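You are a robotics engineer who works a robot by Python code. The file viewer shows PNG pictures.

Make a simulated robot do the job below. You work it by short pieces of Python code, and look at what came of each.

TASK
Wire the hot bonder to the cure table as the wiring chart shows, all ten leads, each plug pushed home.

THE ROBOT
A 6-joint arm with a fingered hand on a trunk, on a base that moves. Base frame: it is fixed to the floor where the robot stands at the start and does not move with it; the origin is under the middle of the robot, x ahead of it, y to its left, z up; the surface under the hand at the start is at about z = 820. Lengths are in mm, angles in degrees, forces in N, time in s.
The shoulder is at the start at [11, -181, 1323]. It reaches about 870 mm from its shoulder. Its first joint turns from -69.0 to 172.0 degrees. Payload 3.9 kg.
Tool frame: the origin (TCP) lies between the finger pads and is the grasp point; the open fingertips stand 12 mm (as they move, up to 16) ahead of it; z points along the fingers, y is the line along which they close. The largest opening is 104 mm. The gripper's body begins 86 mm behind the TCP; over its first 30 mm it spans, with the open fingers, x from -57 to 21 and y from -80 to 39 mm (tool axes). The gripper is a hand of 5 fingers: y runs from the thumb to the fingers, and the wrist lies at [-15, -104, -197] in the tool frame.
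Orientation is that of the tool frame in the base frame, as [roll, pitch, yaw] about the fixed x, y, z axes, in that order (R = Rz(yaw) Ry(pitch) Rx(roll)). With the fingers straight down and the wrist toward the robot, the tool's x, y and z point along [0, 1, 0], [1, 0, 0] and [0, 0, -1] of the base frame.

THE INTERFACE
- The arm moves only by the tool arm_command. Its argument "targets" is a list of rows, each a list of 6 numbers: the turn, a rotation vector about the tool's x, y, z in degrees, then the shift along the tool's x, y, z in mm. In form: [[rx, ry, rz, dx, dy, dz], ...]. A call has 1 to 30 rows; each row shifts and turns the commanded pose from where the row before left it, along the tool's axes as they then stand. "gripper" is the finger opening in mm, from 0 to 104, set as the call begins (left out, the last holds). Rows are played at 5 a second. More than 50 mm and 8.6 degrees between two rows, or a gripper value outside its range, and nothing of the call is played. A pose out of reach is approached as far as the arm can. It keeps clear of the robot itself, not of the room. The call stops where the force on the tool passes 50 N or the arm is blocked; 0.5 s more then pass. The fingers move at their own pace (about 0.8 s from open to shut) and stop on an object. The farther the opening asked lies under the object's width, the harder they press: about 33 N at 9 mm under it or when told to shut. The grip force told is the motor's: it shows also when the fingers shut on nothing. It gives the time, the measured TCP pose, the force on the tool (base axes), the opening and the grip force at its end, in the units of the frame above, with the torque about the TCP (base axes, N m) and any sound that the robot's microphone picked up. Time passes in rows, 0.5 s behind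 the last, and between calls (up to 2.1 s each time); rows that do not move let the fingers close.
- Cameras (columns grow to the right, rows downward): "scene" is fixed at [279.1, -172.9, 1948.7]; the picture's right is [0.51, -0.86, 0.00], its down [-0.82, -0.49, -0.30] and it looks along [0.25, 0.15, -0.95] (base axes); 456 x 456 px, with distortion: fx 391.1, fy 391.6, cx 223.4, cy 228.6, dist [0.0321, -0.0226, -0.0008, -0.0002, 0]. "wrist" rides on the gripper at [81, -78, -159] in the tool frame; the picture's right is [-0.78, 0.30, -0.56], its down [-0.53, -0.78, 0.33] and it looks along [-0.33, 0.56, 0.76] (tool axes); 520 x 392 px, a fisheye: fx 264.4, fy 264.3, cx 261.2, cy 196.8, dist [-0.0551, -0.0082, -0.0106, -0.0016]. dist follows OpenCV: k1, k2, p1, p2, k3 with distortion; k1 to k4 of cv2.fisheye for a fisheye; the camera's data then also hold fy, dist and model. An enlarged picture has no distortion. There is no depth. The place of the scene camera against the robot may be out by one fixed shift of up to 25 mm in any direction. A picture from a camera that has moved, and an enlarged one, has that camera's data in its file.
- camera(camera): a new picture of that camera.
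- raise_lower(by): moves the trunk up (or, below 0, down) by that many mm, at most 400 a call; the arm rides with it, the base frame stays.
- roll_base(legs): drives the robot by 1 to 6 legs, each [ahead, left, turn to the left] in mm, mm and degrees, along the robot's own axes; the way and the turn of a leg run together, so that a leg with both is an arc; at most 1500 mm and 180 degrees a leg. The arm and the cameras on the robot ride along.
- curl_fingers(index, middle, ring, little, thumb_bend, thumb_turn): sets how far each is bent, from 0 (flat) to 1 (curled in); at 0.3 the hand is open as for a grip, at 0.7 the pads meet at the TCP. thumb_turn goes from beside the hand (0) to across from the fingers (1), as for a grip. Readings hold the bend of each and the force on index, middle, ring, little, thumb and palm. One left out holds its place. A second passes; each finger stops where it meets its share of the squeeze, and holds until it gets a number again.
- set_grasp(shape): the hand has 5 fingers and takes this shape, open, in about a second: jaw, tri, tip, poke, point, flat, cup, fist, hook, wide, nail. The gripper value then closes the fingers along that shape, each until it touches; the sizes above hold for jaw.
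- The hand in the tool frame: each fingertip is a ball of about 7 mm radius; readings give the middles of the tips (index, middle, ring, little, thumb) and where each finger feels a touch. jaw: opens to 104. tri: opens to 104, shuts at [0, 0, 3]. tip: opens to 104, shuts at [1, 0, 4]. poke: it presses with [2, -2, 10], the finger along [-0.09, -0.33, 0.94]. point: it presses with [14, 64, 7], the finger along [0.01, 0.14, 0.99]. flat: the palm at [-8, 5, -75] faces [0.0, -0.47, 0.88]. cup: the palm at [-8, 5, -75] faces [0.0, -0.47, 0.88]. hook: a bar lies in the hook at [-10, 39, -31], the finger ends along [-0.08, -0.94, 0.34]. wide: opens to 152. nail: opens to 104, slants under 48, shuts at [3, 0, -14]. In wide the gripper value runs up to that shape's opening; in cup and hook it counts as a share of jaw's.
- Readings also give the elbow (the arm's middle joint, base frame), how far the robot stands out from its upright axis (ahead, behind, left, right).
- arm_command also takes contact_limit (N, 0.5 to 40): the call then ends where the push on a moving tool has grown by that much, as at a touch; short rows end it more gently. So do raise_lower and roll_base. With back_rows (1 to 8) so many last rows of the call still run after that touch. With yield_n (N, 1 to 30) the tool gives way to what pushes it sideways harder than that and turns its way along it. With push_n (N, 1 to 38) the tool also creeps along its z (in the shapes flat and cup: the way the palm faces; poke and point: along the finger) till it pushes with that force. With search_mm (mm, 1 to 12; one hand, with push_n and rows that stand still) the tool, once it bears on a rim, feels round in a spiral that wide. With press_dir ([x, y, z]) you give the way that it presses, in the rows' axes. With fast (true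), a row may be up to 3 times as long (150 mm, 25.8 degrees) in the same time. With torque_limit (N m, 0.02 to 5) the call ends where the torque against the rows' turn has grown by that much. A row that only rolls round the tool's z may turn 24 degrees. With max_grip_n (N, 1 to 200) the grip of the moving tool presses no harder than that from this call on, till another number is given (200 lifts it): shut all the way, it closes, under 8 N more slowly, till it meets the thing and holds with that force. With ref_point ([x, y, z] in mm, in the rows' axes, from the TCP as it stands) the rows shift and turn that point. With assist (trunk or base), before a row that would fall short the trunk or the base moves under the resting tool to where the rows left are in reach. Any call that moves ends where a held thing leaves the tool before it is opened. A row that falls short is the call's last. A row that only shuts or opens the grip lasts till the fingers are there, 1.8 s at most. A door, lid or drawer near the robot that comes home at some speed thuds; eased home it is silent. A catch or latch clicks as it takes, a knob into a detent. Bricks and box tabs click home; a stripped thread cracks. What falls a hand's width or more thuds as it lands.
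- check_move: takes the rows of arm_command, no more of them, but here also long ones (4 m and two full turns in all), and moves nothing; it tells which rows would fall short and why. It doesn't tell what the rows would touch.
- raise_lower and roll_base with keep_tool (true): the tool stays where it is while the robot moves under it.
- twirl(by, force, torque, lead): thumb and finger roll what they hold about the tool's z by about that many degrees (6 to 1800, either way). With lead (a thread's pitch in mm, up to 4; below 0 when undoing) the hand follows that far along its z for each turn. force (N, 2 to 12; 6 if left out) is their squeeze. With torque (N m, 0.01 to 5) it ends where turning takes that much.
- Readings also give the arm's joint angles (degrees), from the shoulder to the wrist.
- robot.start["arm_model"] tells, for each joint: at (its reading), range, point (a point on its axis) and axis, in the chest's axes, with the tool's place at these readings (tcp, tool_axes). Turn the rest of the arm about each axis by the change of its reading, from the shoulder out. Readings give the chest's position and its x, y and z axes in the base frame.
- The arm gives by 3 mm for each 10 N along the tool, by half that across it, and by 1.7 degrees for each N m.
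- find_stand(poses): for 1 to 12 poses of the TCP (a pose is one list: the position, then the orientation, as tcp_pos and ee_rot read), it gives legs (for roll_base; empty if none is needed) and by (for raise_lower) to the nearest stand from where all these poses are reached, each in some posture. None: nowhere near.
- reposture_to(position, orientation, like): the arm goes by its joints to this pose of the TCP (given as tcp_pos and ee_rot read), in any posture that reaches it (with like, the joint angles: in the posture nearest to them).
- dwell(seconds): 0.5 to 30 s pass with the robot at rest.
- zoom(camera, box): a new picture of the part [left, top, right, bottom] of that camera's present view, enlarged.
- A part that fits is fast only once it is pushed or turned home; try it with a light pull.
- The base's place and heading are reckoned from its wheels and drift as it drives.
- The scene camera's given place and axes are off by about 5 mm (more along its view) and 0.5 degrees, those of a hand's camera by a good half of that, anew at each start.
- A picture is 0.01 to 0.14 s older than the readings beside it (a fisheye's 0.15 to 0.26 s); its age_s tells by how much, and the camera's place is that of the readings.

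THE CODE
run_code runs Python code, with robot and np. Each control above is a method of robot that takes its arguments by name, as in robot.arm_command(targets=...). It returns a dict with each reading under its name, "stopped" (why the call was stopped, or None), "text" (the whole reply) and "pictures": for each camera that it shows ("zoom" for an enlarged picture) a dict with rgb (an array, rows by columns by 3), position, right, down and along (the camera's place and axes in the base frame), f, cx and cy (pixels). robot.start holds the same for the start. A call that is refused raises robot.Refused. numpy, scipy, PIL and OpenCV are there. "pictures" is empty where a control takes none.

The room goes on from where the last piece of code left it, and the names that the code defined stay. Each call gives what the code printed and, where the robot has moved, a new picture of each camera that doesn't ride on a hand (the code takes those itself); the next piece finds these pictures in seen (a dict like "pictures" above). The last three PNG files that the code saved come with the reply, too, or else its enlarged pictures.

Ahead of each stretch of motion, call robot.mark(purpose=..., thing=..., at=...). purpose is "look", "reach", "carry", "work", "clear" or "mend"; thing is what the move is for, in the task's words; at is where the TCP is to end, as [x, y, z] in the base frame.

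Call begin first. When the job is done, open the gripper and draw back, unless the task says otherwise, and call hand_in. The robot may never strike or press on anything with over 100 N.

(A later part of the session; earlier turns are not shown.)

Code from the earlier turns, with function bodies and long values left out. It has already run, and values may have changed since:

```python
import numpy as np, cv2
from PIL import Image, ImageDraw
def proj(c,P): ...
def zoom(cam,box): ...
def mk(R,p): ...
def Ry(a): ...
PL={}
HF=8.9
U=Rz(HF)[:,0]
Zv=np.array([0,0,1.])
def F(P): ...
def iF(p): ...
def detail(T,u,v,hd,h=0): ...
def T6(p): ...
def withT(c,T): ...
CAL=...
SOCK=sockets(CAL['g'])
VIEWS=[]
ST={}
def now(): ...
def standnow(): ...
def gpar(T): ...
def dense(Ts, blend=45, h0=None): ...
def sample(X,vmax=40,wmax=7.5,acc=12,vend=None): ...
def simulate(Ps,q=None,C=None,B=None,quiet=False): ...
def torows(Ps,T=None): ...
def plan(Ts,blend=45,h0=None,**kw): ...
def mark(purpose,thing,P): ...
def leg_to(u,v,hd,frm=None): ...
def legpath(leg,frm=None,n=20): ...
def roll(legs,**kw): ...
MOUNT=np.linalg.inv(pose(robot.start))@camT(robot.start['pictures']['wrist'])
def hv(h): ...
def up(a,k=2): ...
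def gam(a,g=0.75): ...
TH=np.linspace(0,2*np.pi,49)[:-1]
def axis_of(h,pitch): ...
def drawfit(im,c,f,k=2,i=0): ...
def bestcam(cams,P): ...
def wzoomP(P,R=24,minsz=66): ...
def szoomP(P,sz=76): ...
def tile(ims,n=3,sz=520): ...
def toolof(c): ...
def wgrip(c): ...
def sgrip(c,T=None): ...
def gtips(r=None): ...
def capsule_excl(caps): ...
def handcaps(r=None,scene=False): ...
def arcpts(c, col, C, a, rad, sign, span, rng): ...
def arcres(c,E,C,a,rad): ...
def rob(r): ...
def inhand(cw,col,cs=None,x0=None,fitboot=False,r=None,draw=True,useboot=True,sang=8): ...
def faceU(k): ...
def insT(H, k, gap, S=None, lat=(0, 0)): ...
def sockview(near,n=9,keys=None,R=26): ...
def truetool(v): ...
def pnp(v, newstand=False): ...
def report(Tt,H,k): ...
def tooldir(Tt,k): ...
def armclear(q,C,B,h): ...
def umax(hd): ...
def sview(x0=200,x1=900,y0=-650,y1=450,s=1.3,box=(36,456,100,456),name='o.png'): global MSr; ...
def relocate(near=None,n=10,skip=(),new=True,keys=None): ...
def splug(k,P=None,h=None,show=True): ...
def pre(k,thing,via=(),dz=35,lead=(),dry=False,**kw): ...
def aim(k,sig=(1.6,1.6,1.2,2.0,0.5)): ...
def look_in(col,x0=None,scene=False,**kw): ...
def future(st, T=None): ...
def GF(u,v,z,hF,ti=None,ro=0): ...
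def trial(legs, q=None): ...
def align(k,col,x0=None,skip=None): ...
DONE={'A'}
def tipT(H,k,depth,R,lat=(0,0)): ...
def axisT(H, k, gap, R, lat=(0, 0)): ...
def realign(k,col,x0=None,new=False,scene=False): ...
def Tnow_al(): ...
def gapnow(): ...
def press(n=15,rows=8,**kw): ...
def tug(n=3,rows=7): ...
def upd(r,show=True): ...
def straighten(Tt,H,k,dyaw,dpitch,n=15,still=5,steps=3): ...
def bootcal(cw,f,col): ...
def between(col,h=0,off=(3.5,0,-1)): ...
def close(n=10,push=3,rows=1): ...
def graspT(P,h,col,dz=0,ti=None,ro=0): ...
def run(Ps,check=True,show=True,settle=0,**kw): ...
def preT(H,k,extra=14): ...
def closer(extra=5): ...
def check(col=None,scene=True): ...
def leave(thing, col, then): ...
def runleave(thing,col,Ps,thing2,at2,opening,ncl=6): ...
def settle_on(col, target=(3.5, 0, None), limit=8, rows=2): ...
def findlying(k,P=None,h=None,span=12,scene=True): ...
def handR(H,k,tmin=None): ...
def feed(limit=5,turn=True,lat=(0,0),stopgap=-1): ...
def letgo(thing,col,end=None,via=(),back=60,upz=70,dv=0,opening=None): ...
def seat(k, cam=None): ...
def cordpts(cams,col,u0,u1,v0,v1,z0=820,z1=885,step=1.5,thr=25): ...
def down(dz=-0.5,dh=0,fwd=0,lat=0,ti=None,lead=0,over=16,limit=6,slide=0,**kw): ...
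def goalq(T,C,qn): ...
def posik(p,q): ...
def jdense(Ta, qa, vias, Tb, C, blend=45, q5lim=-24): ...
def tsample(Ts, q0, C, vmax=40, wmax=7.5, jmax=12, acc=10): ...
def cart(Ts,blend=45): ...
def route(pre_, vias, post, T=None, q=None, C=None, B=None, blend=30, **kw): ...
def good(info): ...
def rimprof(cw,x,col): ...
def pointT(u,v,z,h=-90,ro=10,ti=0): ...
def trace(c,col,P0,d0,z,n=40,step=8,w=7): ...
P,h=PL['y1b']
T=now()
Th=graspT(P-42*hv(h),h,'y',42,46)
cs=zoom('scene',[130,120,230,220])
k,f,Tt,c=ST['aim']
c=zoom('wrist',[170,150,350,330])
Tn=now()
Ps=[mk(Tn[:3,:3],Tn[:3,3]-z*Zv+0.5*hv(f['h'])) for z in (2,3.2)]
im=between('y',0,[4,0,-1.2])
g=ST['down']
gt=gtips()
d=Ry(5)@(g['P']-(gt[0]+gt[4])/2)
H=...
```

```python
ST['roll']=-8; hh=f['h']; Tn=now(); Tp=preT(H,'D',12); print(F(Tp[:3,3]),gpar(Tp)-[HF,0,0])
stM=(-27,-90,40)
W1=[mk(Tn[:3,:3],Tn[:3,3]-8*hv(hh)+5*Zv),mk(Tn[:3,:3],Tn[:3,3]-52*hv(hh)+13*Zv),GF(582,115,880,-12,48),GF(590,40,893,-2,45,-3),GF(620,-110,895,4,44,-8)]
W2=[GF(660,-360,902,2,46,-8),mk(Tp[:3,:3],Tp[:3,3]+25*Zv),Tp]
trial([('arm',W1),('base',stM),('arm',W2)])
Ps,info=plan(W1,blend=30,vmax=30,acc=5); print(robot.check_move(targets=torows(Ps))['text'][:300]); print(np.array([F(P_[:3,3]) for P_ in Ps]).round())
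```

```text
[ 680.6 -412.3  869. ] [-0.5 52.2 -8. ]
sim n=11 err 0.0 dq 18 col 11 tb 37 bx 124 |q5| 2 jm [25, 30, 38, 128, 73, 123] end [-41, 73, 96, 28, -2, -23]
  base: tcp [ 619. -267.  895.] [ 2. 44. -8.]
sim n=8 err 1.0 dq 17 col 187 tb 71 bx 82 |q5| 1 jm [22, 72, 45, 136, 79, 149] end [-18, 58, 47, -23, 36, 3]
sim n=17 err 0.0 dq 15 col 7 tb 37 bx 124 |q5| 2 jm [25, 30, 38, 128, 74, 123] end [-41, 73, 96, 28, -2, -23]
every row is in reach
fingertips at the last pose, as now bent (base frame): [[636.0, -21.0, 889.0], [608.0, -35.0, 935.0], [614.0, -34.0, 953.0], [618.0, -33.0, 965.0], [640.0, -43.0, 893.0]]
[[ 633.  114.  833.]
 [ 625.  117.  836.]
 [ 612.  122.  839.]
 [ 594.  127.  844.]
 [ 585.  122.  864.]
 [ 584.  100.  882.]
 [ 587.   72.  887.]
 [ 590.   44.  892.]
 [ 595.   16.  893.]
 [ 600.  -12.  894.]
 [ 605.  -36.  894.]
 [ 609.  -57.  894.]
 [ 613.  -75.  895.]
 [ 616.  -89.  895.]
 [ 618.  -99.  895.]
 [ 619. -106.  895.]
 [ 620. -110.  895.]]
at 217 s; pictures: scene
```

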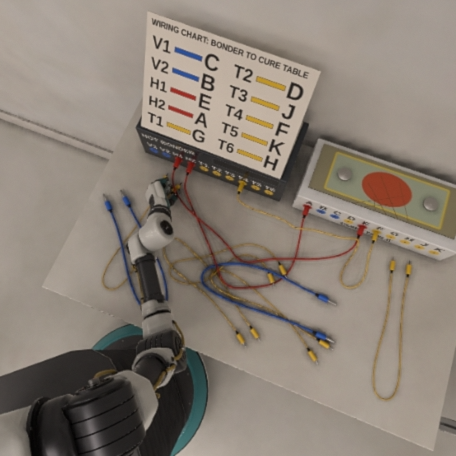

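```python
W1=[mk(Tn[:3,:3],Tn[:3,3]-8*hv(hh)+5*Zv),mk(Tn[:3,:3],Tn[:3,3]-52*hv(hh)+13*Zv),GF(584,118,878,-12,49),GF(625,60,896,0,49,-6)]
Ps,info=plan(W1,blend=30,vmax=26,acc=5)
for st in (stM,(-27,-110,40)):
  Tf,Cf,Bf=future(st,Ps[-1]); print(F(Tf[:3,3]))
  Ps2,info2=route([],[iF([650,-250,900])],[GF(672,-400,898,1,50,-8),mk(Tp[:3,:3],Tp[:3,3]+16*Zv),Tp],T=Tf,q=info['q'],C=Cf,B=Bf,jmax=14,vmax=34,acc=7)
  print(np.array([np.r_[F(P_[:3,3]),gpar(P_)-[HF,0,0]] for P_ in Ps2]).round()[::2])
```

```text
sim n=12 err 0.0 dq 13 col 8 tb 37 bx 127 |q5| 26 jm [63, 30, 44, 139, 74, 112] end [-3, 31, 100, 25, -41, -60]
[629.1 -97.5 896. ]
Traceback (most recent call last):
  File "code135", line 5, in <module>
    Ps2,info2=route([],[iF([650,-250,900])],[GF(672,-400,898,1,50,-8),mk(Tp[:3,:3],Tp[:3,3]+16*Zv),Tp],T=Tf,q=info['q'],C=Cf,B=Bf,jmax=14,vmax=34,acc=7)
              ~~~~~^^^^^^^^^^^^^^^^^^^^^^^^^^^^^^^^^^^^^^^^^^^^^^^^^^^^^^^^^^^^^^^^^^^^^^^^^^^^^^^^^^^^^^^^^^^^^^^^^^^^^^^^^^^^^^^^^^^^^^^^^^^^^^^^^^^^^
ValueError: min() iterable argument is empty
at 217 s; pictures: none, as the robot has not moved
```

```python
for st in [(-27,-90,40),(-27,-120,40),(-27,-150,40),(-27,-120,32)]:
    print(st)
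    for ro in (-8,-15):
        for ti in (46,52):
            print('  ',ro,ti,'|',detail(GF(672,-405,895,1,ti,ro),*st)[:40],'|',detail(GF(680,-413,869,0,ti,ro),*st)[:40],'|',detail(GF(706,-413,869,0,ti,ro),*st)[:40])
```

```text
(-27, -90, 40)
   -8 46 | m 4 q [-31, 80, 64, 160, -28, -151] col  | m 20 q [-19, 71, 59, 140, -32, -143] col | m 23 q [-6, 65, 51, 125, -39, -138] col 
   -8 52 | m -50 q [-66, 98, 77, 82, 41, -52] col 2 | m 11 q [-21, 70, 58, 153, -30, -158] col | m 21 q [-9, 65, 51, 137, -36, -151] col 
   -15 46 | m 7 q [-36, 84, 71, 155, -19, -145] col  | m 11 q [-24, 73, 68, 126, -23, -129] col | m 20 q [-11, 66, 60, 112, -32, -126] col
   -15 52 | m -50 q [-66, 97, 80, 85, 31, -62] col 2 | m 8 q [-25, 73, 66, 143, -20, -149] col  | m 15 q [-14, 67, 60, 125, -27, -140] col
(-27, -120, 40)
   -8 46 | m 8 q [-31, 80, 71, 156, -22, -146] col  | m 14 q [-21, 71, 67, 134, -26, -135] col | m 21 q [-8, 65, 59, 120, -33, -130] col 
   -8 52 | m -50 q [-66, 100, 81, 88, 39, -58] col  | m 12 q [-22, 70, 65, 149, -24, -153] col | m 17 q [-11, 65, 59, 132, -29, -144] col
   -15 46 | m 0 q [-36, 84, 79, 139, -12, -129] col  | m 7 q [-24, 71, 75, 109, -19, -113] col  | m 16 q [-12, 65, 67, 102, -28, -115] col
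   -15 52 | m -50 q [-44, 76, 84, 55, 6, -55] col 23 | m 2 q [-26, 72, 74, 127, -14, -133] col  | m 10 q [-15, 66, 68, 112, -22, -127] col
(-27, -150, 40)
   -8 46 | m 4 q [-30, 79, 78, 142, -16, -132] col  | m 9 q [-21, 69, 74, 121, -21, -122] col  | m 17 q [-9, 64, 66, 111, -29, -121] col 
   -8 52 | m 1 q [-30, 79, 75, 163, -16, -157] col  | m 6 q [-22, 70, 72, 138, -18, -142] col  | m 12 q [-12, 64, 66, 122, -24, -134] col
   -15 46 | m -4 q [-35, 78, 87, 90, -8, -85] col 23 | m 7 q [-23, 67, 80, 89, -19, -96] col 21 | m 16 q [-11, 62, 72, 89, -28, -104] col 
   -15 52 | m -11 q [-37, 75, 88, 72, -1, -74] col 2 | m -1 q [-26, 67, 81, 93, -11, -103] col  | m 8 q [-15, 63, 73, 95, -20, -112] col 2
(-27, -120, 32)
   -8 46 | m 22 q [-6, 62, 75, 99, -34, -112] col 1 | m 26 q [1, 57, 67, 97, -38, -119] col 18 | m 23 q [12, 53, 56, 93, -45, -124] col 1
   -8 52 | m 15 q [-9, 63, 76, 107, -27, -122] col  | m 20 q [-3, 57, 68, 105, -32, -128] col  | m 26 q [8, 54, 58, 101, -39, -132] col 1
   -15 46 | m 23 q [-7, 60, 80, 81, -35, -101] col 1 | m 25 q [-1, 55, 72, 81, -37, -108] col 1 | m 23 q [10, 51, 62, 80, -43, -115] col 1
   -15 52 | m 15 q [-11, 61, 81, 85, -27, -107] col  | m 18 q [-4, 56, 74, 86, -30, -115] col 1 | m 24 q [6, 52, 65, 86, -36, -122] col 17
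at 217 s; pictures: none, as the robot has not moved
```

```python
print([(h_,round(umax(h_),1)) for h_ in (25,30,32,35,40,42,45)])
for st in [(-27,-80,32),(-27,-105,32)]:
  Tf,Cf,Bf=future(st,Ps[-1]); print(st,F(Tf[:3,3]),gpar(Tf)-[HF,0,0], legpath(leg_to(*st))[:,0].max())
  Ps2,info2=route([],[iF([670,-280,902])],[GF(678,-400,898,1,49,-8),mk(Tp[:3,:3],Tp[:3,3]+16*Zv),Tp],T=Tf,q=info['q'],C=Cf,B=Bf,jmax=14,vmax=34,acc=7)
  print(np.array([np.r_[F(P_[:3,3]),gpar(P_)-[HF,0,0]] for P_ in Ps2]).round()[::2])
```

```text
[(25, np.float64(-13.3)), (30, np.float64(-19.4)), (32, np.float64(-21.4)), (35, np.float64(-23.8)), (40, np.float64(-26.5)), (42, np.float64(-27.0)), (45, np.float64(-27.3))]
(-27, -80, 32) [ 621.7 -178.7  896. ] [-9.6 49.  -6. ] -25.946865410372297
sim n=13 err 0.0 dq 12 col 110 tb 120 bx 82 |q5| 34 jm [61, 54, 44, 47, 74, 33] end [-1, 60, 60, 116, -36, -139]
   tilt 47..52 roll -13..-7 head -8..5 cam z 916
[[ 624. -185.  896.   -8.   49.   -7.]
 [ 639. -214.  898.   -3.   49.  -10.]
 [ 662. -268.  901.    3.   48.  -13.]
 [ 673. -331.  900.    5.   47.  -12.]
 [ 677. -386.  898.    2.   48.   -9.]
 [ 680. -411.  884.   -0.   52.   -8.]
 [ 681. -412.  869.   -1.   52.   -8.]]
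(-27, -105, 32) [ 621.7 -203.7  896. ] [-9.6 49.  -6. ] -25.484549075718444
sim n=12 err 0.0 dq 13 col 110 tb 120 bx 82 |q5| 31 jm [60, 54, 44, 54, 74, 40] end [-3, 59, 66, 110, -32, -132]
   tilt 48..52 roll -11..-7 head -8..3 cam z 916
[[ 625. -210.  896.   -8.   49.   -7.]
 [ 644. -239.  899.   -3.   49.   -9.]
 [ 668. -294.  901.    2.   48.  -11.]
 [ 675. -358.  899.    3.   48.  -10.]
 [ 679. -403.  895.    1.   50.   -8.]
 [ 681. -412.  874.   -1.   52.   -8.]]
at 217 s; pictures: none, as the robot has not moved
```

```python
mark('carry','yellow plug to socket D',Tp[:3,3]); assert good(info)
run(Ps,settle=1)
H=look_in('y',x0=H['x'][:5],sang=15)
if H['n']>60 and ST['r']['width']>3:
    roll([leg_to(-27,-85,32)])
sview(); H['im'][0].resize((600,600)).save('a.png')
```

```text
t=219.5 stop=None tcpF=[626.2, 59.6, 894.2] g=[0, 49, -6] f=[0.1, 0.2, -0.3] w=7.8 gf=4.4 ff=[4.2, 4.1] 
in hand: P [6.68, -0.78, -4.73] h 0.8+-0.4 pitch -4.1+-0.3 front [20.64, -0.58, -5.72] grip 19.0 mid [1.9, -0.5, -2.4] inl 95/104 (w62 s0 b21 c21) off [0.0, 0.0, 0.0]
t=221.8 stop=None tcpF=[622.3, -183.0, 893.9] g=[-10, 49, -6] f=[-1.0, -1.1, 0.4] w=5.7 gf=5.0 ff=[4.0, 4.1] 
stand [-25.4 -82.5  32.3]
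at 223 s; pictures: scene, o.png, a.png
```

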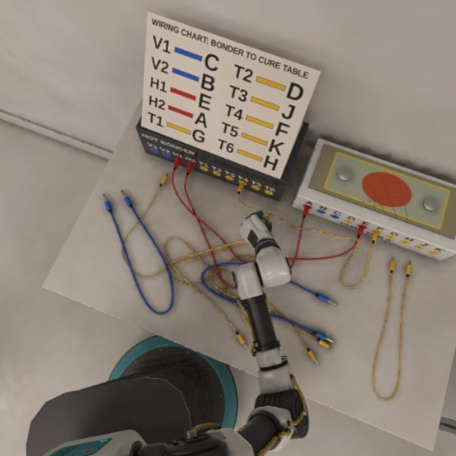

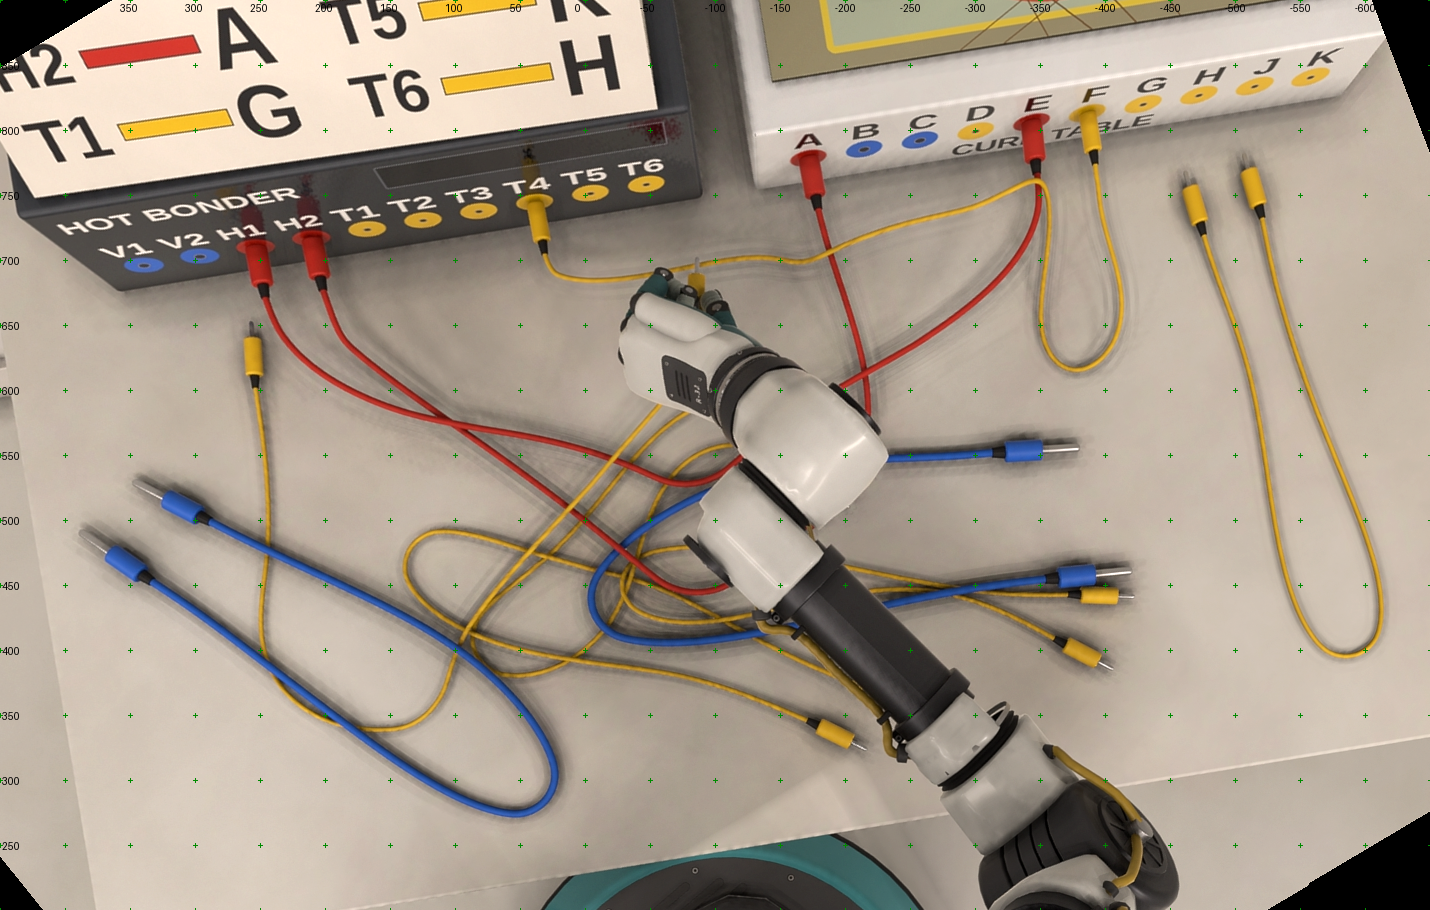

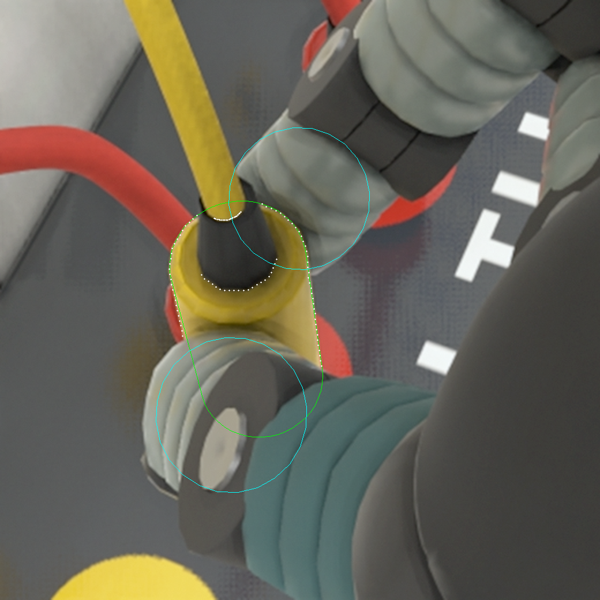

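```python
Tt=relocate(skip=DONE); print(standnow())
H=look_in('y',x0=H['x'][:5],sang=15); H['im'][0].resize((700,700)).save('a.png')
Tp=preT(H,'D',11); print(F(Tp[:3,3]),gpar(Tp)-[HF,0,0])
Ps,info=route([],[iF([668,-290,900])],[GF(680,-402,898,1,49,-8),mk(Tp[:3,:3],Tp[:3,3]+16*Zv),Tp],jmax=14,vmax=28,acc=6)
```

```text
pnp e [-0.38, -0.11, 0.13, 0.02, 0.01, 0.06] drift change [0.67, 0.44, -0.25] worst 0.3 n 4
T3:(-0.1,0.3) r13.6 n90; B:(-0.1,0.7) r13.6 n90; T2:(-0.1,0.3) r13.6 n90; T1:(-0.2,0.3) r13.6 n90; 
pnp e [-0.38, -0.11, 0.13, 0.02, 0.01, 0.06] drift change [-0.0, 0.03, -0.0] worst 0.3 n 4
[-24.7 -82.2  32. ]
in hand: P [7.14, -1.78, -4.44] h -0.8+-0.5 pitch -3.2+-0.4 front [21.12, -1.97, -5.22] grip 18.2 mid [3.0, -1.0, -2.8] inl 84/84 (w42 s0 b21 c21) off [-0.0, 0.0, 0.0]
[ 682.6 -411.5  868.7] [ 2.  50.1 -8. ]
sim n=14 err 0.0 dq 10 col 109 tb 125 bx 77 |q5| 36 jm [62, 54, 44, 51, 74, 34] end [3, 59, 57, 112, -41, -138]
   tilt 47..50 roll -13..-7 head -9..5 cam z 923
at 223 s; pictures: a.png
```

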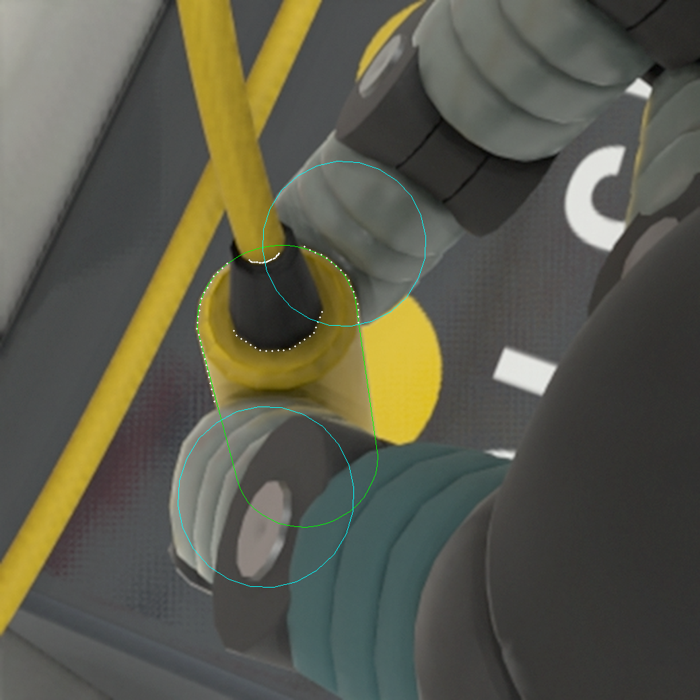

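```python
assert good(info); run(Ps,settle=2)
H=realign('D','y',x0=H['x'][:5]); print(list(VIEWS[-1]['ob']))
c=robot.camera(camera='wrist')['pictures']['wrist']; tile([H['im'][0],up(gam(c['rgb']),2)],2,750).save('a.png'); sview()
```

```text
t=227.0 stop=None tcpF=[683.8, -411.8, 867.4] g=[2, 50, -8] f=[0.5, -0.6, 0.5] w=8.2 gf=4.7 ff=[4.3, 4.2] [('mean force', [-0.2, 0.1, -0.0])]
pnp e [-0.46, -0.47, -0.31, 0.08, 0.02, 0.01] drift change [-0.06, -0.01, 0.0] worst 0.3 n 5
in hand: P [6.26, -1.7, -4.83] h -1.7+-0.6 pitch -5.9+-0.3 front [20.18, -2.12, -6.28] grip 18.2 mid [2.2, -1.4, -2.5] inl 74/89 (w47 s0 b21 c21) off [0.0, 0.0, 0.0]
D shoulder [-22.79, -1.87, -2.3] tip [-10.8, -1.92, -2.88] yaw -0.3 pitch -2.8
['T6', 'T5', 'T3', 'T2', 'T1']
at 227 s; pictures: scene, a.png, o.png
```

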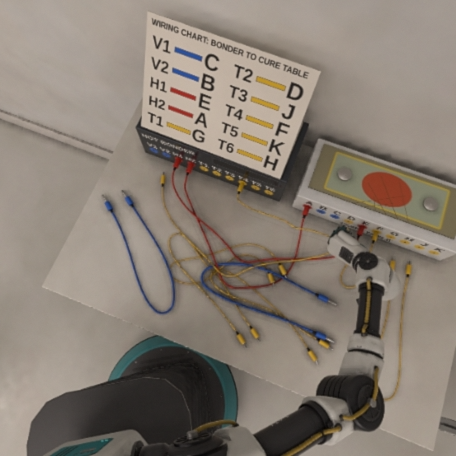

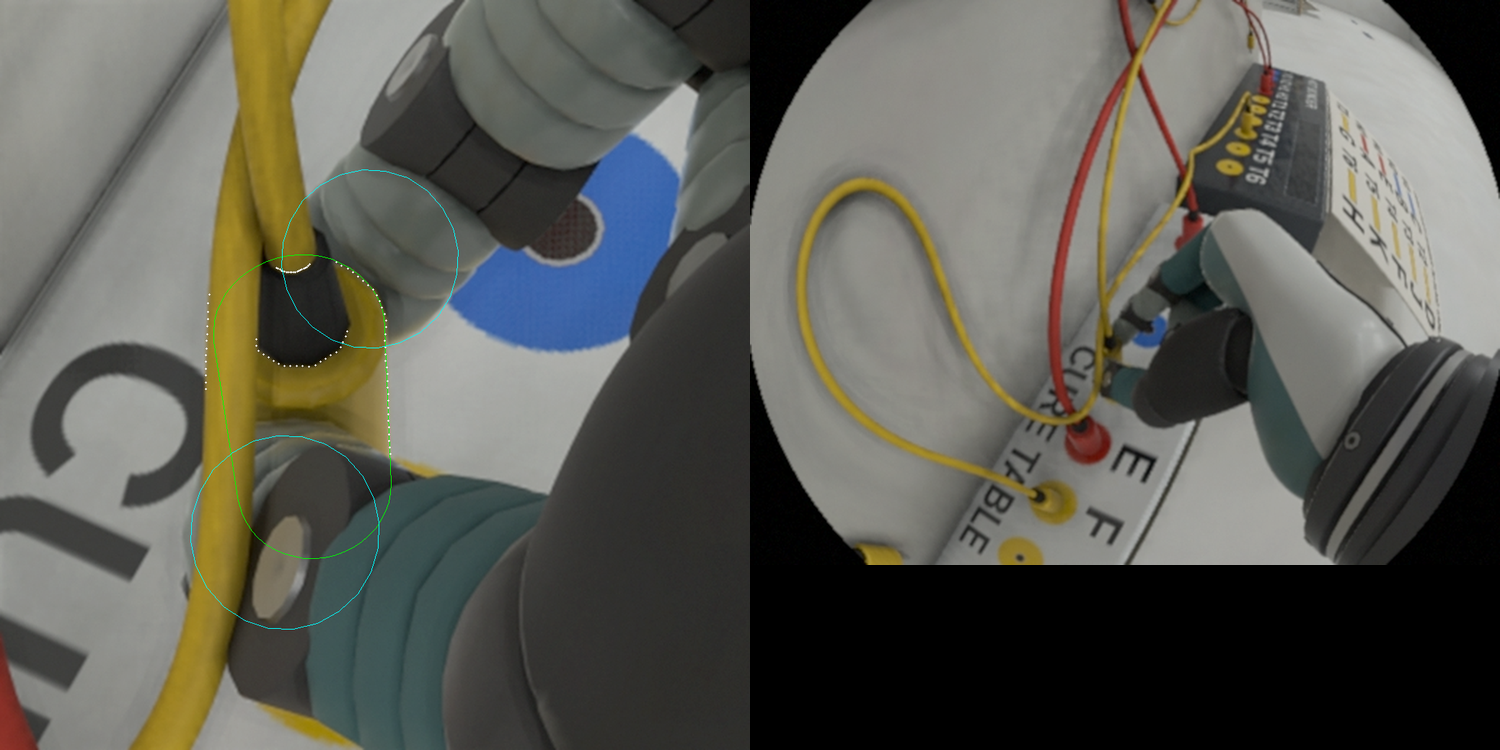

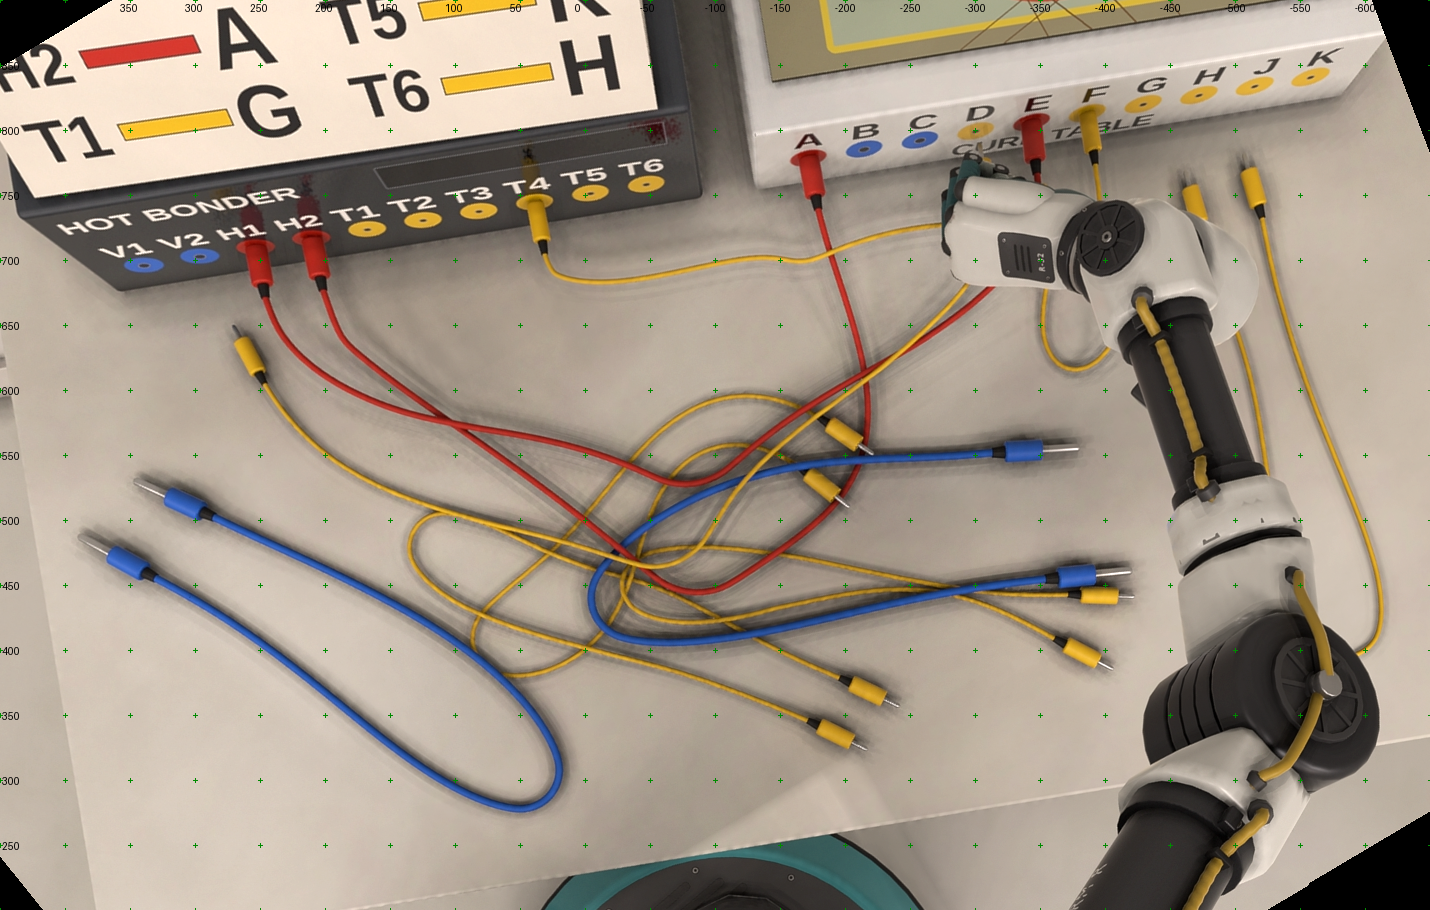

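```python
k,H,Tt,r0=ST['al']
mark('work','yellow plug into socket D',axisT(H,k,0,handR(H,k))[:3,3])
closer(4)
H=realign('D','y',x0=H['x'][:5]); print(list(VIEWS[-1]['ob']))
def holes(Tt=None,box=[215,185,315,285],ks=None):
    Tt=ST['al'][2] if Tt is None else Tt; c=zoom('wrist',box); cw=withT(c,Tt@MOUNT@T6(CAL['X'])); im=up(gam(c['rgb']),2); d=ImageDraw.Draw(im)
    for k in ks or SOCK:
        u=faceU(k); vv=np.cross(Zv,u)
        for R_ in (2.6,13.6):
            Q=(proj(cw,SOCK[k]+R_*(np.cos(TH)[:,None]*vv+np.sin(TH)[:,None]*Zv))+0.5)*2-0.5
            for q in Q: d.ellipse([q[0]-1,q[1]-1,q[0]+1,q[1]+1],fill=(0,255,0))
    return im
tile([H['im'][0],holes(ks=['B','C','D','E']),up(gam(szoomP(SOCK['D'])['rgb']))],3,620).save('a.png')
```

```text
t=227.9 stop=None tcpF=[689.8, -410.4, 868.3] g=[3, 53, -8] f=[-0.6, -0.0, -0.1] w=8.2 gf=4.3 ff=[4.3, 4.3] [('mean force', [0.1, 0.3, -0.1])]
pnp e [-0.7, 0.35, -0.06, 0.03, -0.01, 0.01] drift change [0.03, -0.06, -0.0] worst 0.5 n 5
in hand: P [6.14, -1.81, -4.99] h -2.5+-0.6 pitch -7.7+-0.4 front [20.0, -2.42, -6.86] grip 18.9 mid [1.6, -1.0, -2.4] inl 72/95 (w53 s0 b21 c21) off [0.0, -0.0, 0.0]
D shoulder [-16.58, -0.42, -0.85] tip [-4.58, -0.47, -1.16] yaw -0.2 pitch -1.5
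['T6', 'T5', 'T3', 'T2', 'T1']
at 228 s; pictures: scene, a.png
```

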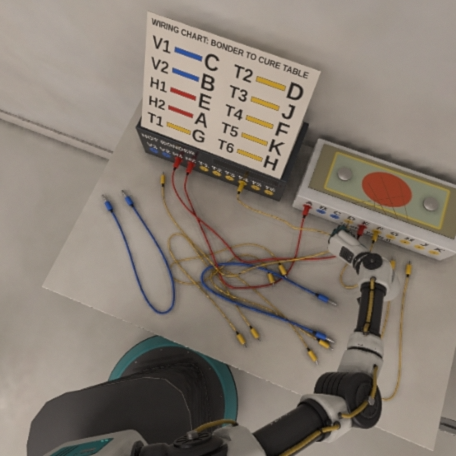

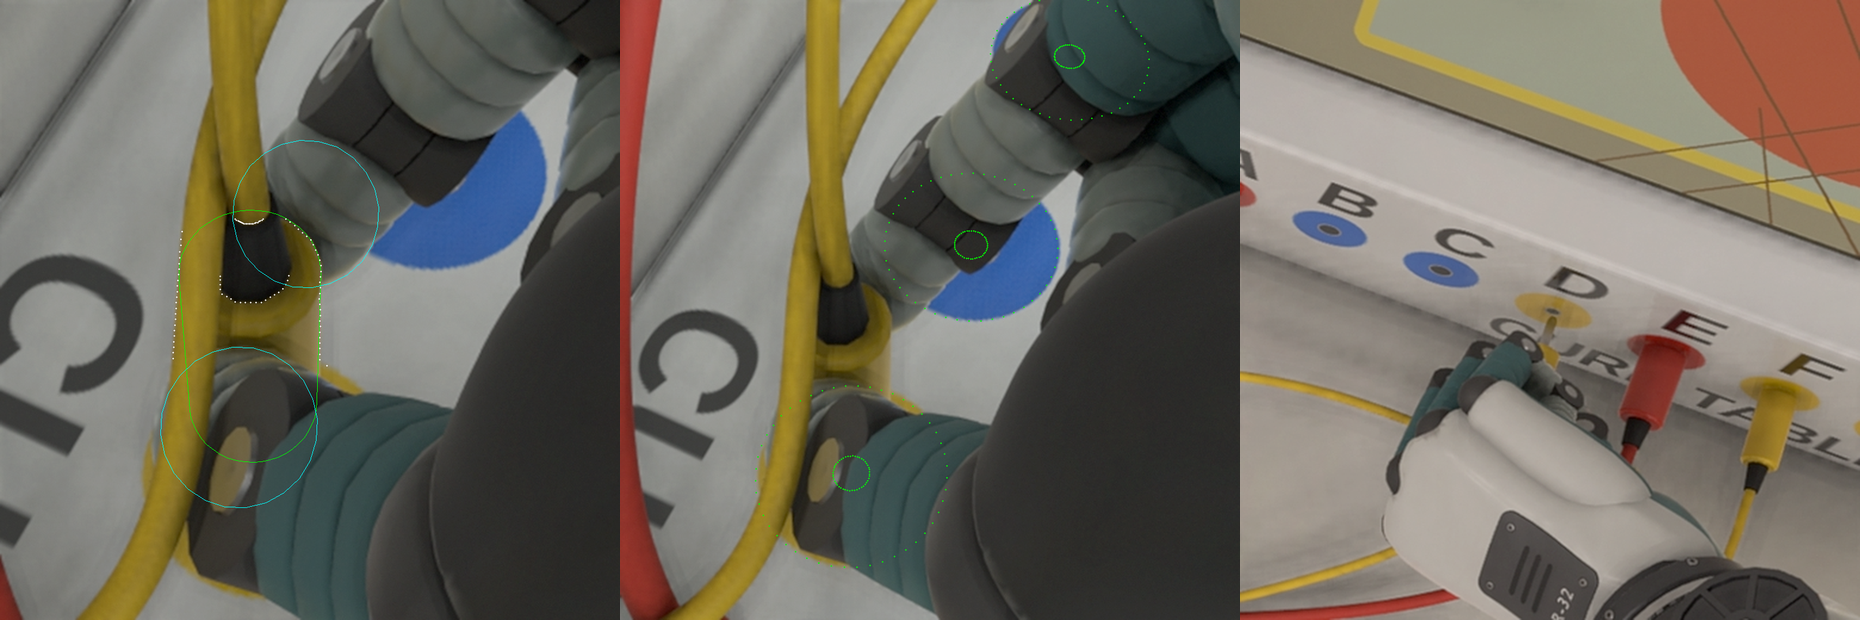

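```python
g=feed(limit=4)
if g<7.5:
    r=press(14,8,max_grip_n=20)
up(gam(szoomP(SOCK['D'])['rgb'])).save('a.png')
```

```text
t=229.6 stop=stopped in row 6: the force on the tool changed by as much as was asked; th tcpF=[698.2, -409.9, 869.2] g=[4, 54, -8] f=[1.7, 0.0, -0.1] w=7.6 gf=9.2 ff=[8.3, 8.6] 
gap by the hand 8.1  pinch off axis 0.2 0.6
at 230 s; pictures: scene, a.png
```

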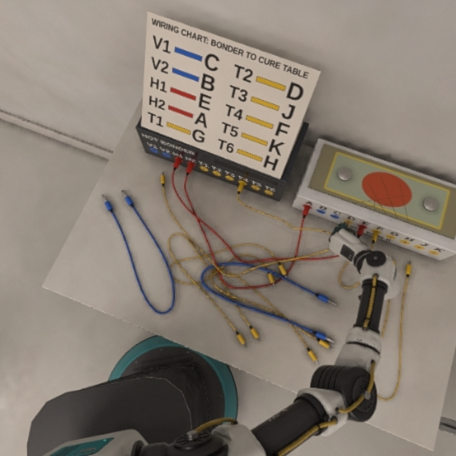

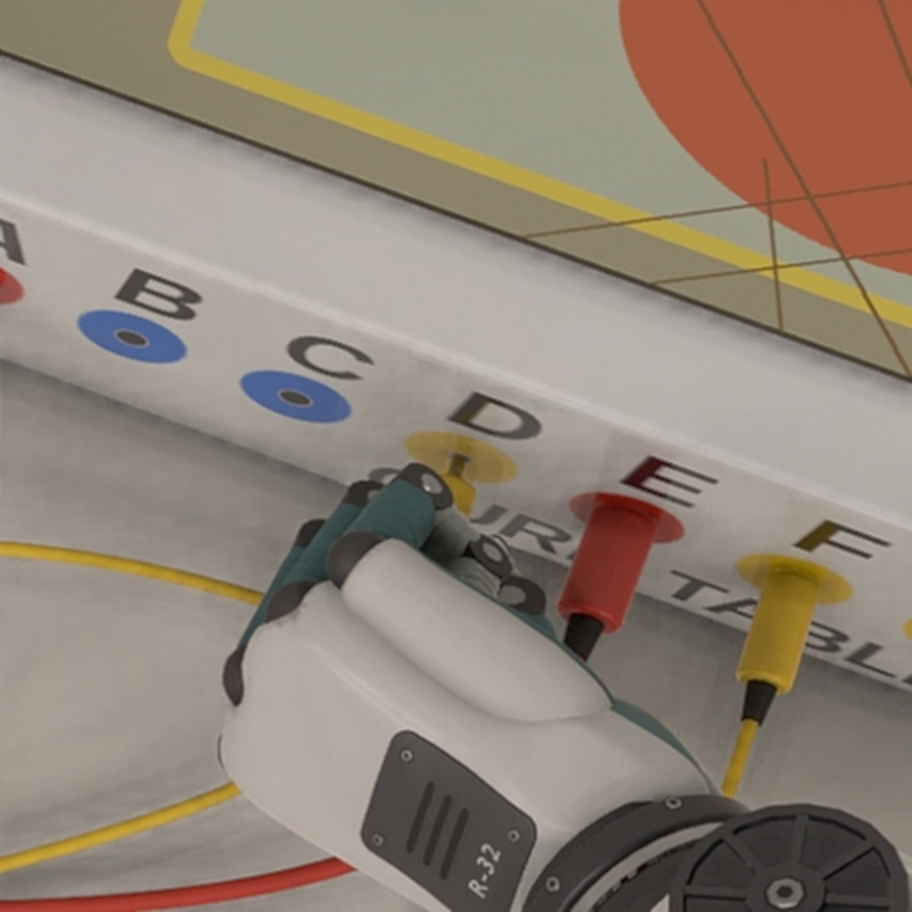

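```python
T2_,H2=check()
```

```text
pnp e [0.2, 0.14, -0.45, 0.08, 0.06, -0.01] drift change [-0.03, -0.03, 0.0] worst 0.5 n 5
in hand: P [6.62, -1.91, -5.2] h -3.8+-0.5 pitch -6.9+-0.6 front [20.49, -2.82, -6.88] grip 19.4 mid [1.6, -1.0, -2.4] inl 66/89 (w47 s0 b21 c21) off [0.0, -0.0, 0.0]
D shoulder [-7.58, 0.64, -0.05] tip [4.42, 0.63, 0.13] yaw -0.0 pitch 0.9
moment [-0.06, 0.01, 0.0]
at 230 s; pictures: a.png
```

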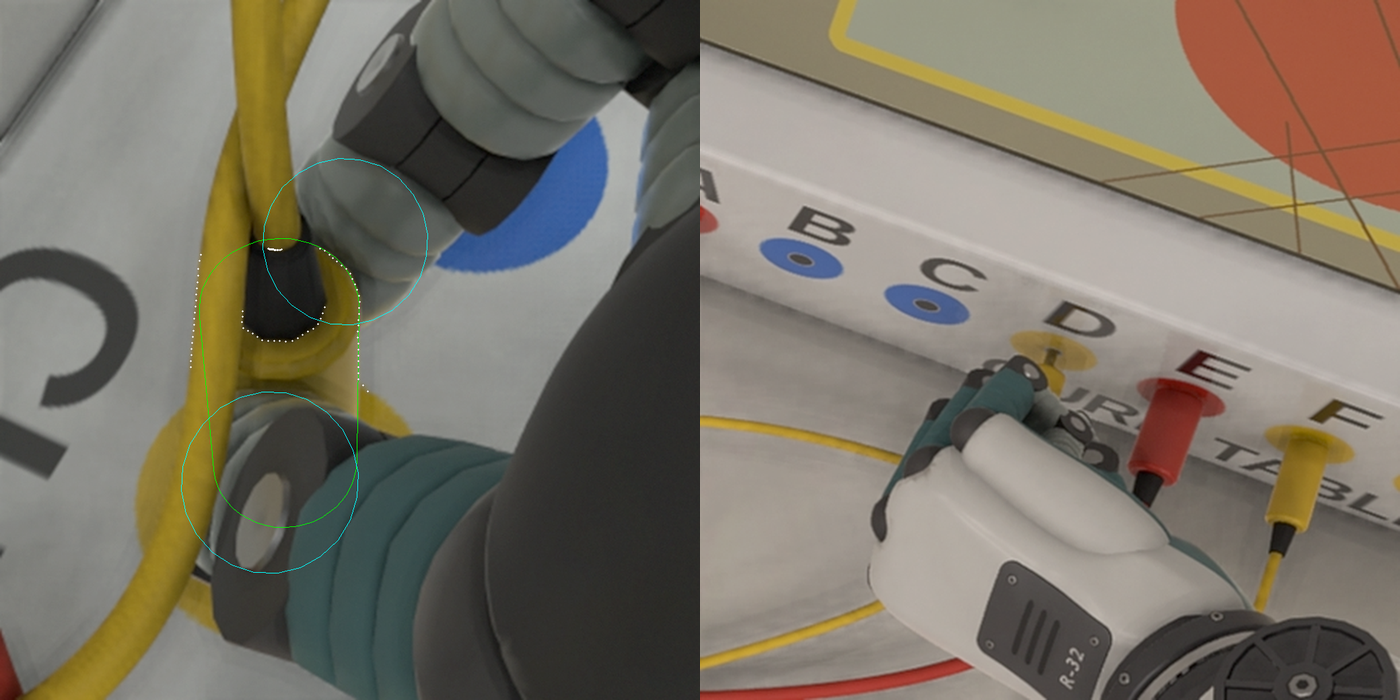

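```python
r=press(14,10,max_grip_n=20)
up(gam(szoomP(SOCK['D'])['rgb'])).save('a.png')
```

```text
t=231.9 stop=None tcpF=[708.1, -410.6, 868.4] g=[4, 54, -8] f=[-11.2, 0.0, 1.4] w=7.0 gf=19.5 ff=[21.3, 21.8] [('mean force', [-8.9, -0.3, 1.8]), ('heard', 'snap')]
gap by the hand -1.8  pinch off axis -0.5 -0.3
at 232 s; pictures: scene, a.png
```

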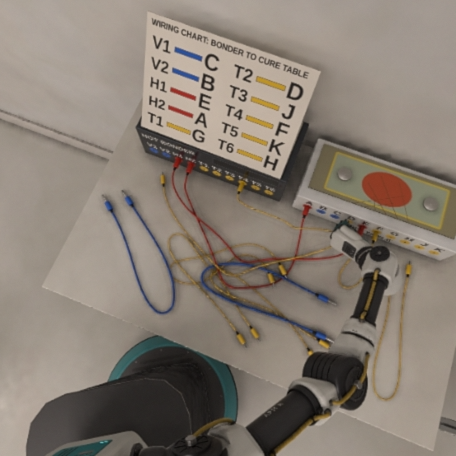

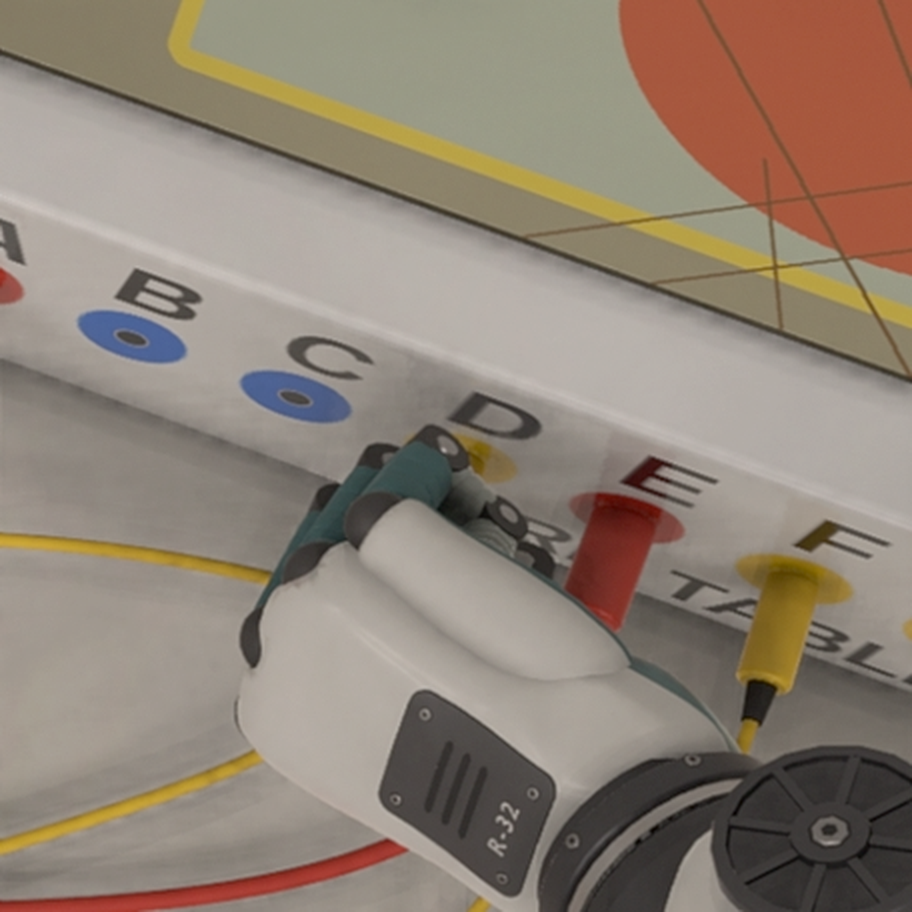

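```python
r=upd(robot.arm_command(targets=[[0]*6]*6,push_n=3,press_dir=[-x for x in tooldir(Tnow_al(),'D')],max_grip_n=14)); gapnow()
ims=[splug('y1a',iF([657,160,826]),17+HF),splug('b1a',iF([548,224,827]),50+HF),splug('b1b',iF([516,274,827]),46+HF)]
tests=dict(y1a=graspT(*PL['y1a'],'y'),T2=GF(706,3,869,0,50),b1a=graspT(*PL['b1a'],'b',0,48),b60=GF(490,220,829,60,48),b75=GF(490,200,829,75,48),b90=GF(500,170,829,90,48),V1=GF(706,213,869,0,46),C=GF(706,-371,869,0,46,-8))
for st in [tuple(standnow().round()),(-27,-60,40),(-27,0,42),(-27,65,42),(-27,65,55),(-27,140,55)]:
    print(st)
    for n,T_ in tests.items(): print('  ',n,detail(T_,*st))
```

```text
t=233.7 stop=None tcpF=[703.7, -410.1, 868.4] g=[4, 54, -8] f=[2.2, -0.2, -0.8] w=4.8 gf=13.7 ff=[12.4, 12.6] [('mean force', [1.1, -0.6, 0.2])]
gap by the hand 2.5  pinch off axis 0.0 -0.2
y1a F [657.9 158.1 826.6] hF 28.9 inl 109 112 moved 2.5
b1a F [553.7 224.1 827.6] hF 56.5 inl 98 107 moved 19.5
b1b F [515.7 274.6 827.6] hF 52.1 inl 86 107 moved 1.7
(np.float64(-25.0), np.float64(-82.0), np.float64(32.0))
   y1a m -50 q [55, 5, 12, 73, -41, -156] col 122 tb 71 bx 83
   T2 m 20 q [28, 11, 64, 35, -37, -93] col 40 tb 112 bx 48
   b1a m -50 q [47, -1, 32, 58, -66, -150] col 75 tb 85 bx 121
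   b60 m 9 q [35, -5, 51, 54, -72, -144] col 19 tb 77 bx 162
   b75 m -50 q [53, -1, 17, 59, -78, -167] col 106 tb 79 bx 120
   b90 m -50 q [60, 1, 6, 54, -88, -172] col 139 tb 98 bx 103
   V1 m -50 q [49, -7, 28, 5, -22, -73] col 84 tb 137 bx 62
   C m 23 q [11, 53, 58, 93, -44, -123] col 180 tb 135 bx 51
(-27, -60, 40)
   y1a m 26 q [33, 14, 51, 65, -46, -131] col 62 tb 68 bx 80
   T2 m 21 q [17, 23, 74, 38, -34, -82] col 84 tb 112 bx 48
   b1a m 27 q [36, 8, 49, 64, -69, -143] col 53 tb 78 bx 112
   b60 m 7 q [25, 5, 67, 60, -73, -137] col 13 tb 77 bx 162
   b75 m 21 q [33, 9, 54, 65, -85, -151] col 46 tb 77 bx 118
   b90 m -50 q [51, 11, 21, 61, -94, -172] col 114 tb 82 bx 76
   V1 m 5 q [52, 2, 23, 21, -20, -83] col 102 tb 122 bx 42
   C m 23 q [-7, 65, 55, 123, -37, -135] col 205 tb 135 bx 51
(-27, 0, 42)
   y1a m 26 q [22, 22, 63, 72, -47, -128] col 86 tb 68 bx 80
   T2 m 19 q [8, 33, 79, 48, -31, -80] col 121 tb 112 bx 48
   b1a m 32 q [25, 17, 64, 71, -71, -138] col 63 tb 78 bx 112
   b60 m 23 q [16, 15, 79, 68, -73, -134] col 47 tb 77 bx 162
   b75 m 24 q [23, 18, 67, 74, -87, -148] col 65 tb 77 bx 118
   b90 m 6 q [35, 19, 46, 71, -100, -166] col 89 tb 77 bx 70
   V1 m 18 q [35, 9, 52, 22, -33, -78] col 51 tb 122 bx 42
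   C m 10 q [5, 64, 28, 128, -53, -153] col 205 tb 135 bx 51
(-27, 65, 42)
   y1a m 26 q [15, 30, 68, 81, -47, -130] col 114 tb 68 bx 80
   T2 m 14 q [0, 43, 81, 61, -26, -84] col 152 tb 112 bx 48
   b1a m 32 q [17, 25, 72, 79, -71, -138] col 94 tb 78 bx 112
   b60 m 31 q [8, 24, 85, 78, -71, -134] col 86 tb 77 bx 162
   b75 m 24 q [15, 26, 74, 83, -86, -148] col 98 tb 77 bx 118
   b90 m 7 q [27, 26, 56, 79, -102, -165] col 107 tb 77 bx 70
   V1 m 18 q [26, 15, 65, 29, -37, -78] col 58 tb 122 bx 42
   C m -50 q [-6, 66, 33, 138, -55, -151] col 208 tb 126 bx 79
(-27, 65, 55)
   y1a m 18 q [-5, 48, 77, 104, -30, -129] col 165 tb 68 bx 80
   T2 m -50 q [-27, 56, 78, 17, 2, -18] col 187 tb 74 bx 48
   b1a m 32 q [-1, 43, 81, 99, -55, -136] col 151 tb 78 bx 112
   b60 m 31 q [-9, 42, 93, 96, -51, -133] col 149 tb 77 bx 162
   b75 m 24 q [-3, 44, 83, 103, -69, -148] col 155 tb 77 bx 118
   b90 m 10 q [7, 43, 69, 101, -90, -162] col 155 tb 77 bx 70
   V1 m 18 q [10, 31, 76, 29, -32, -57] col 114 tb 119 bx 42
   C m -50 q [-20, 55, 2, -15, 66, 5] col 182 tb 83 bx 90
(-27, 140, 55)
   y1a m 19 q [-14, 58, 72, 134, -31, -151] col 188 tb 68 bx 80
   T2 m -50 q [-46, 73, 83, 81, 17, -63] col 225 tb 112 bx 48
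   b1a m 25 q [-12, 54, 82, 118, -51, -147] col 179 tb 78 bx 112
   b60 m 25 q [-22, 56, 94, 118, -44, -147] col 185 tb 77 bx 162
   b75 m 14 q [-14, 55, 83, 119, -65, -158] col 182 tb 77 bx 118
   b90 m 3 q [-3, 52, 69, 112, -88, -169] col 175 tb 77 bx 70
   V1 m 13 q [-3, 42, 82, 36, -25, -52] col 147 tb 115 bx 42
   C m -50 q [-32, 54, 7, -7, 59, 5] col 184 tb 90 bx 116
at 234 s; pictures: scene, 1097_zoom.png, 1098_zoom.png, 1099_zoom.png
```

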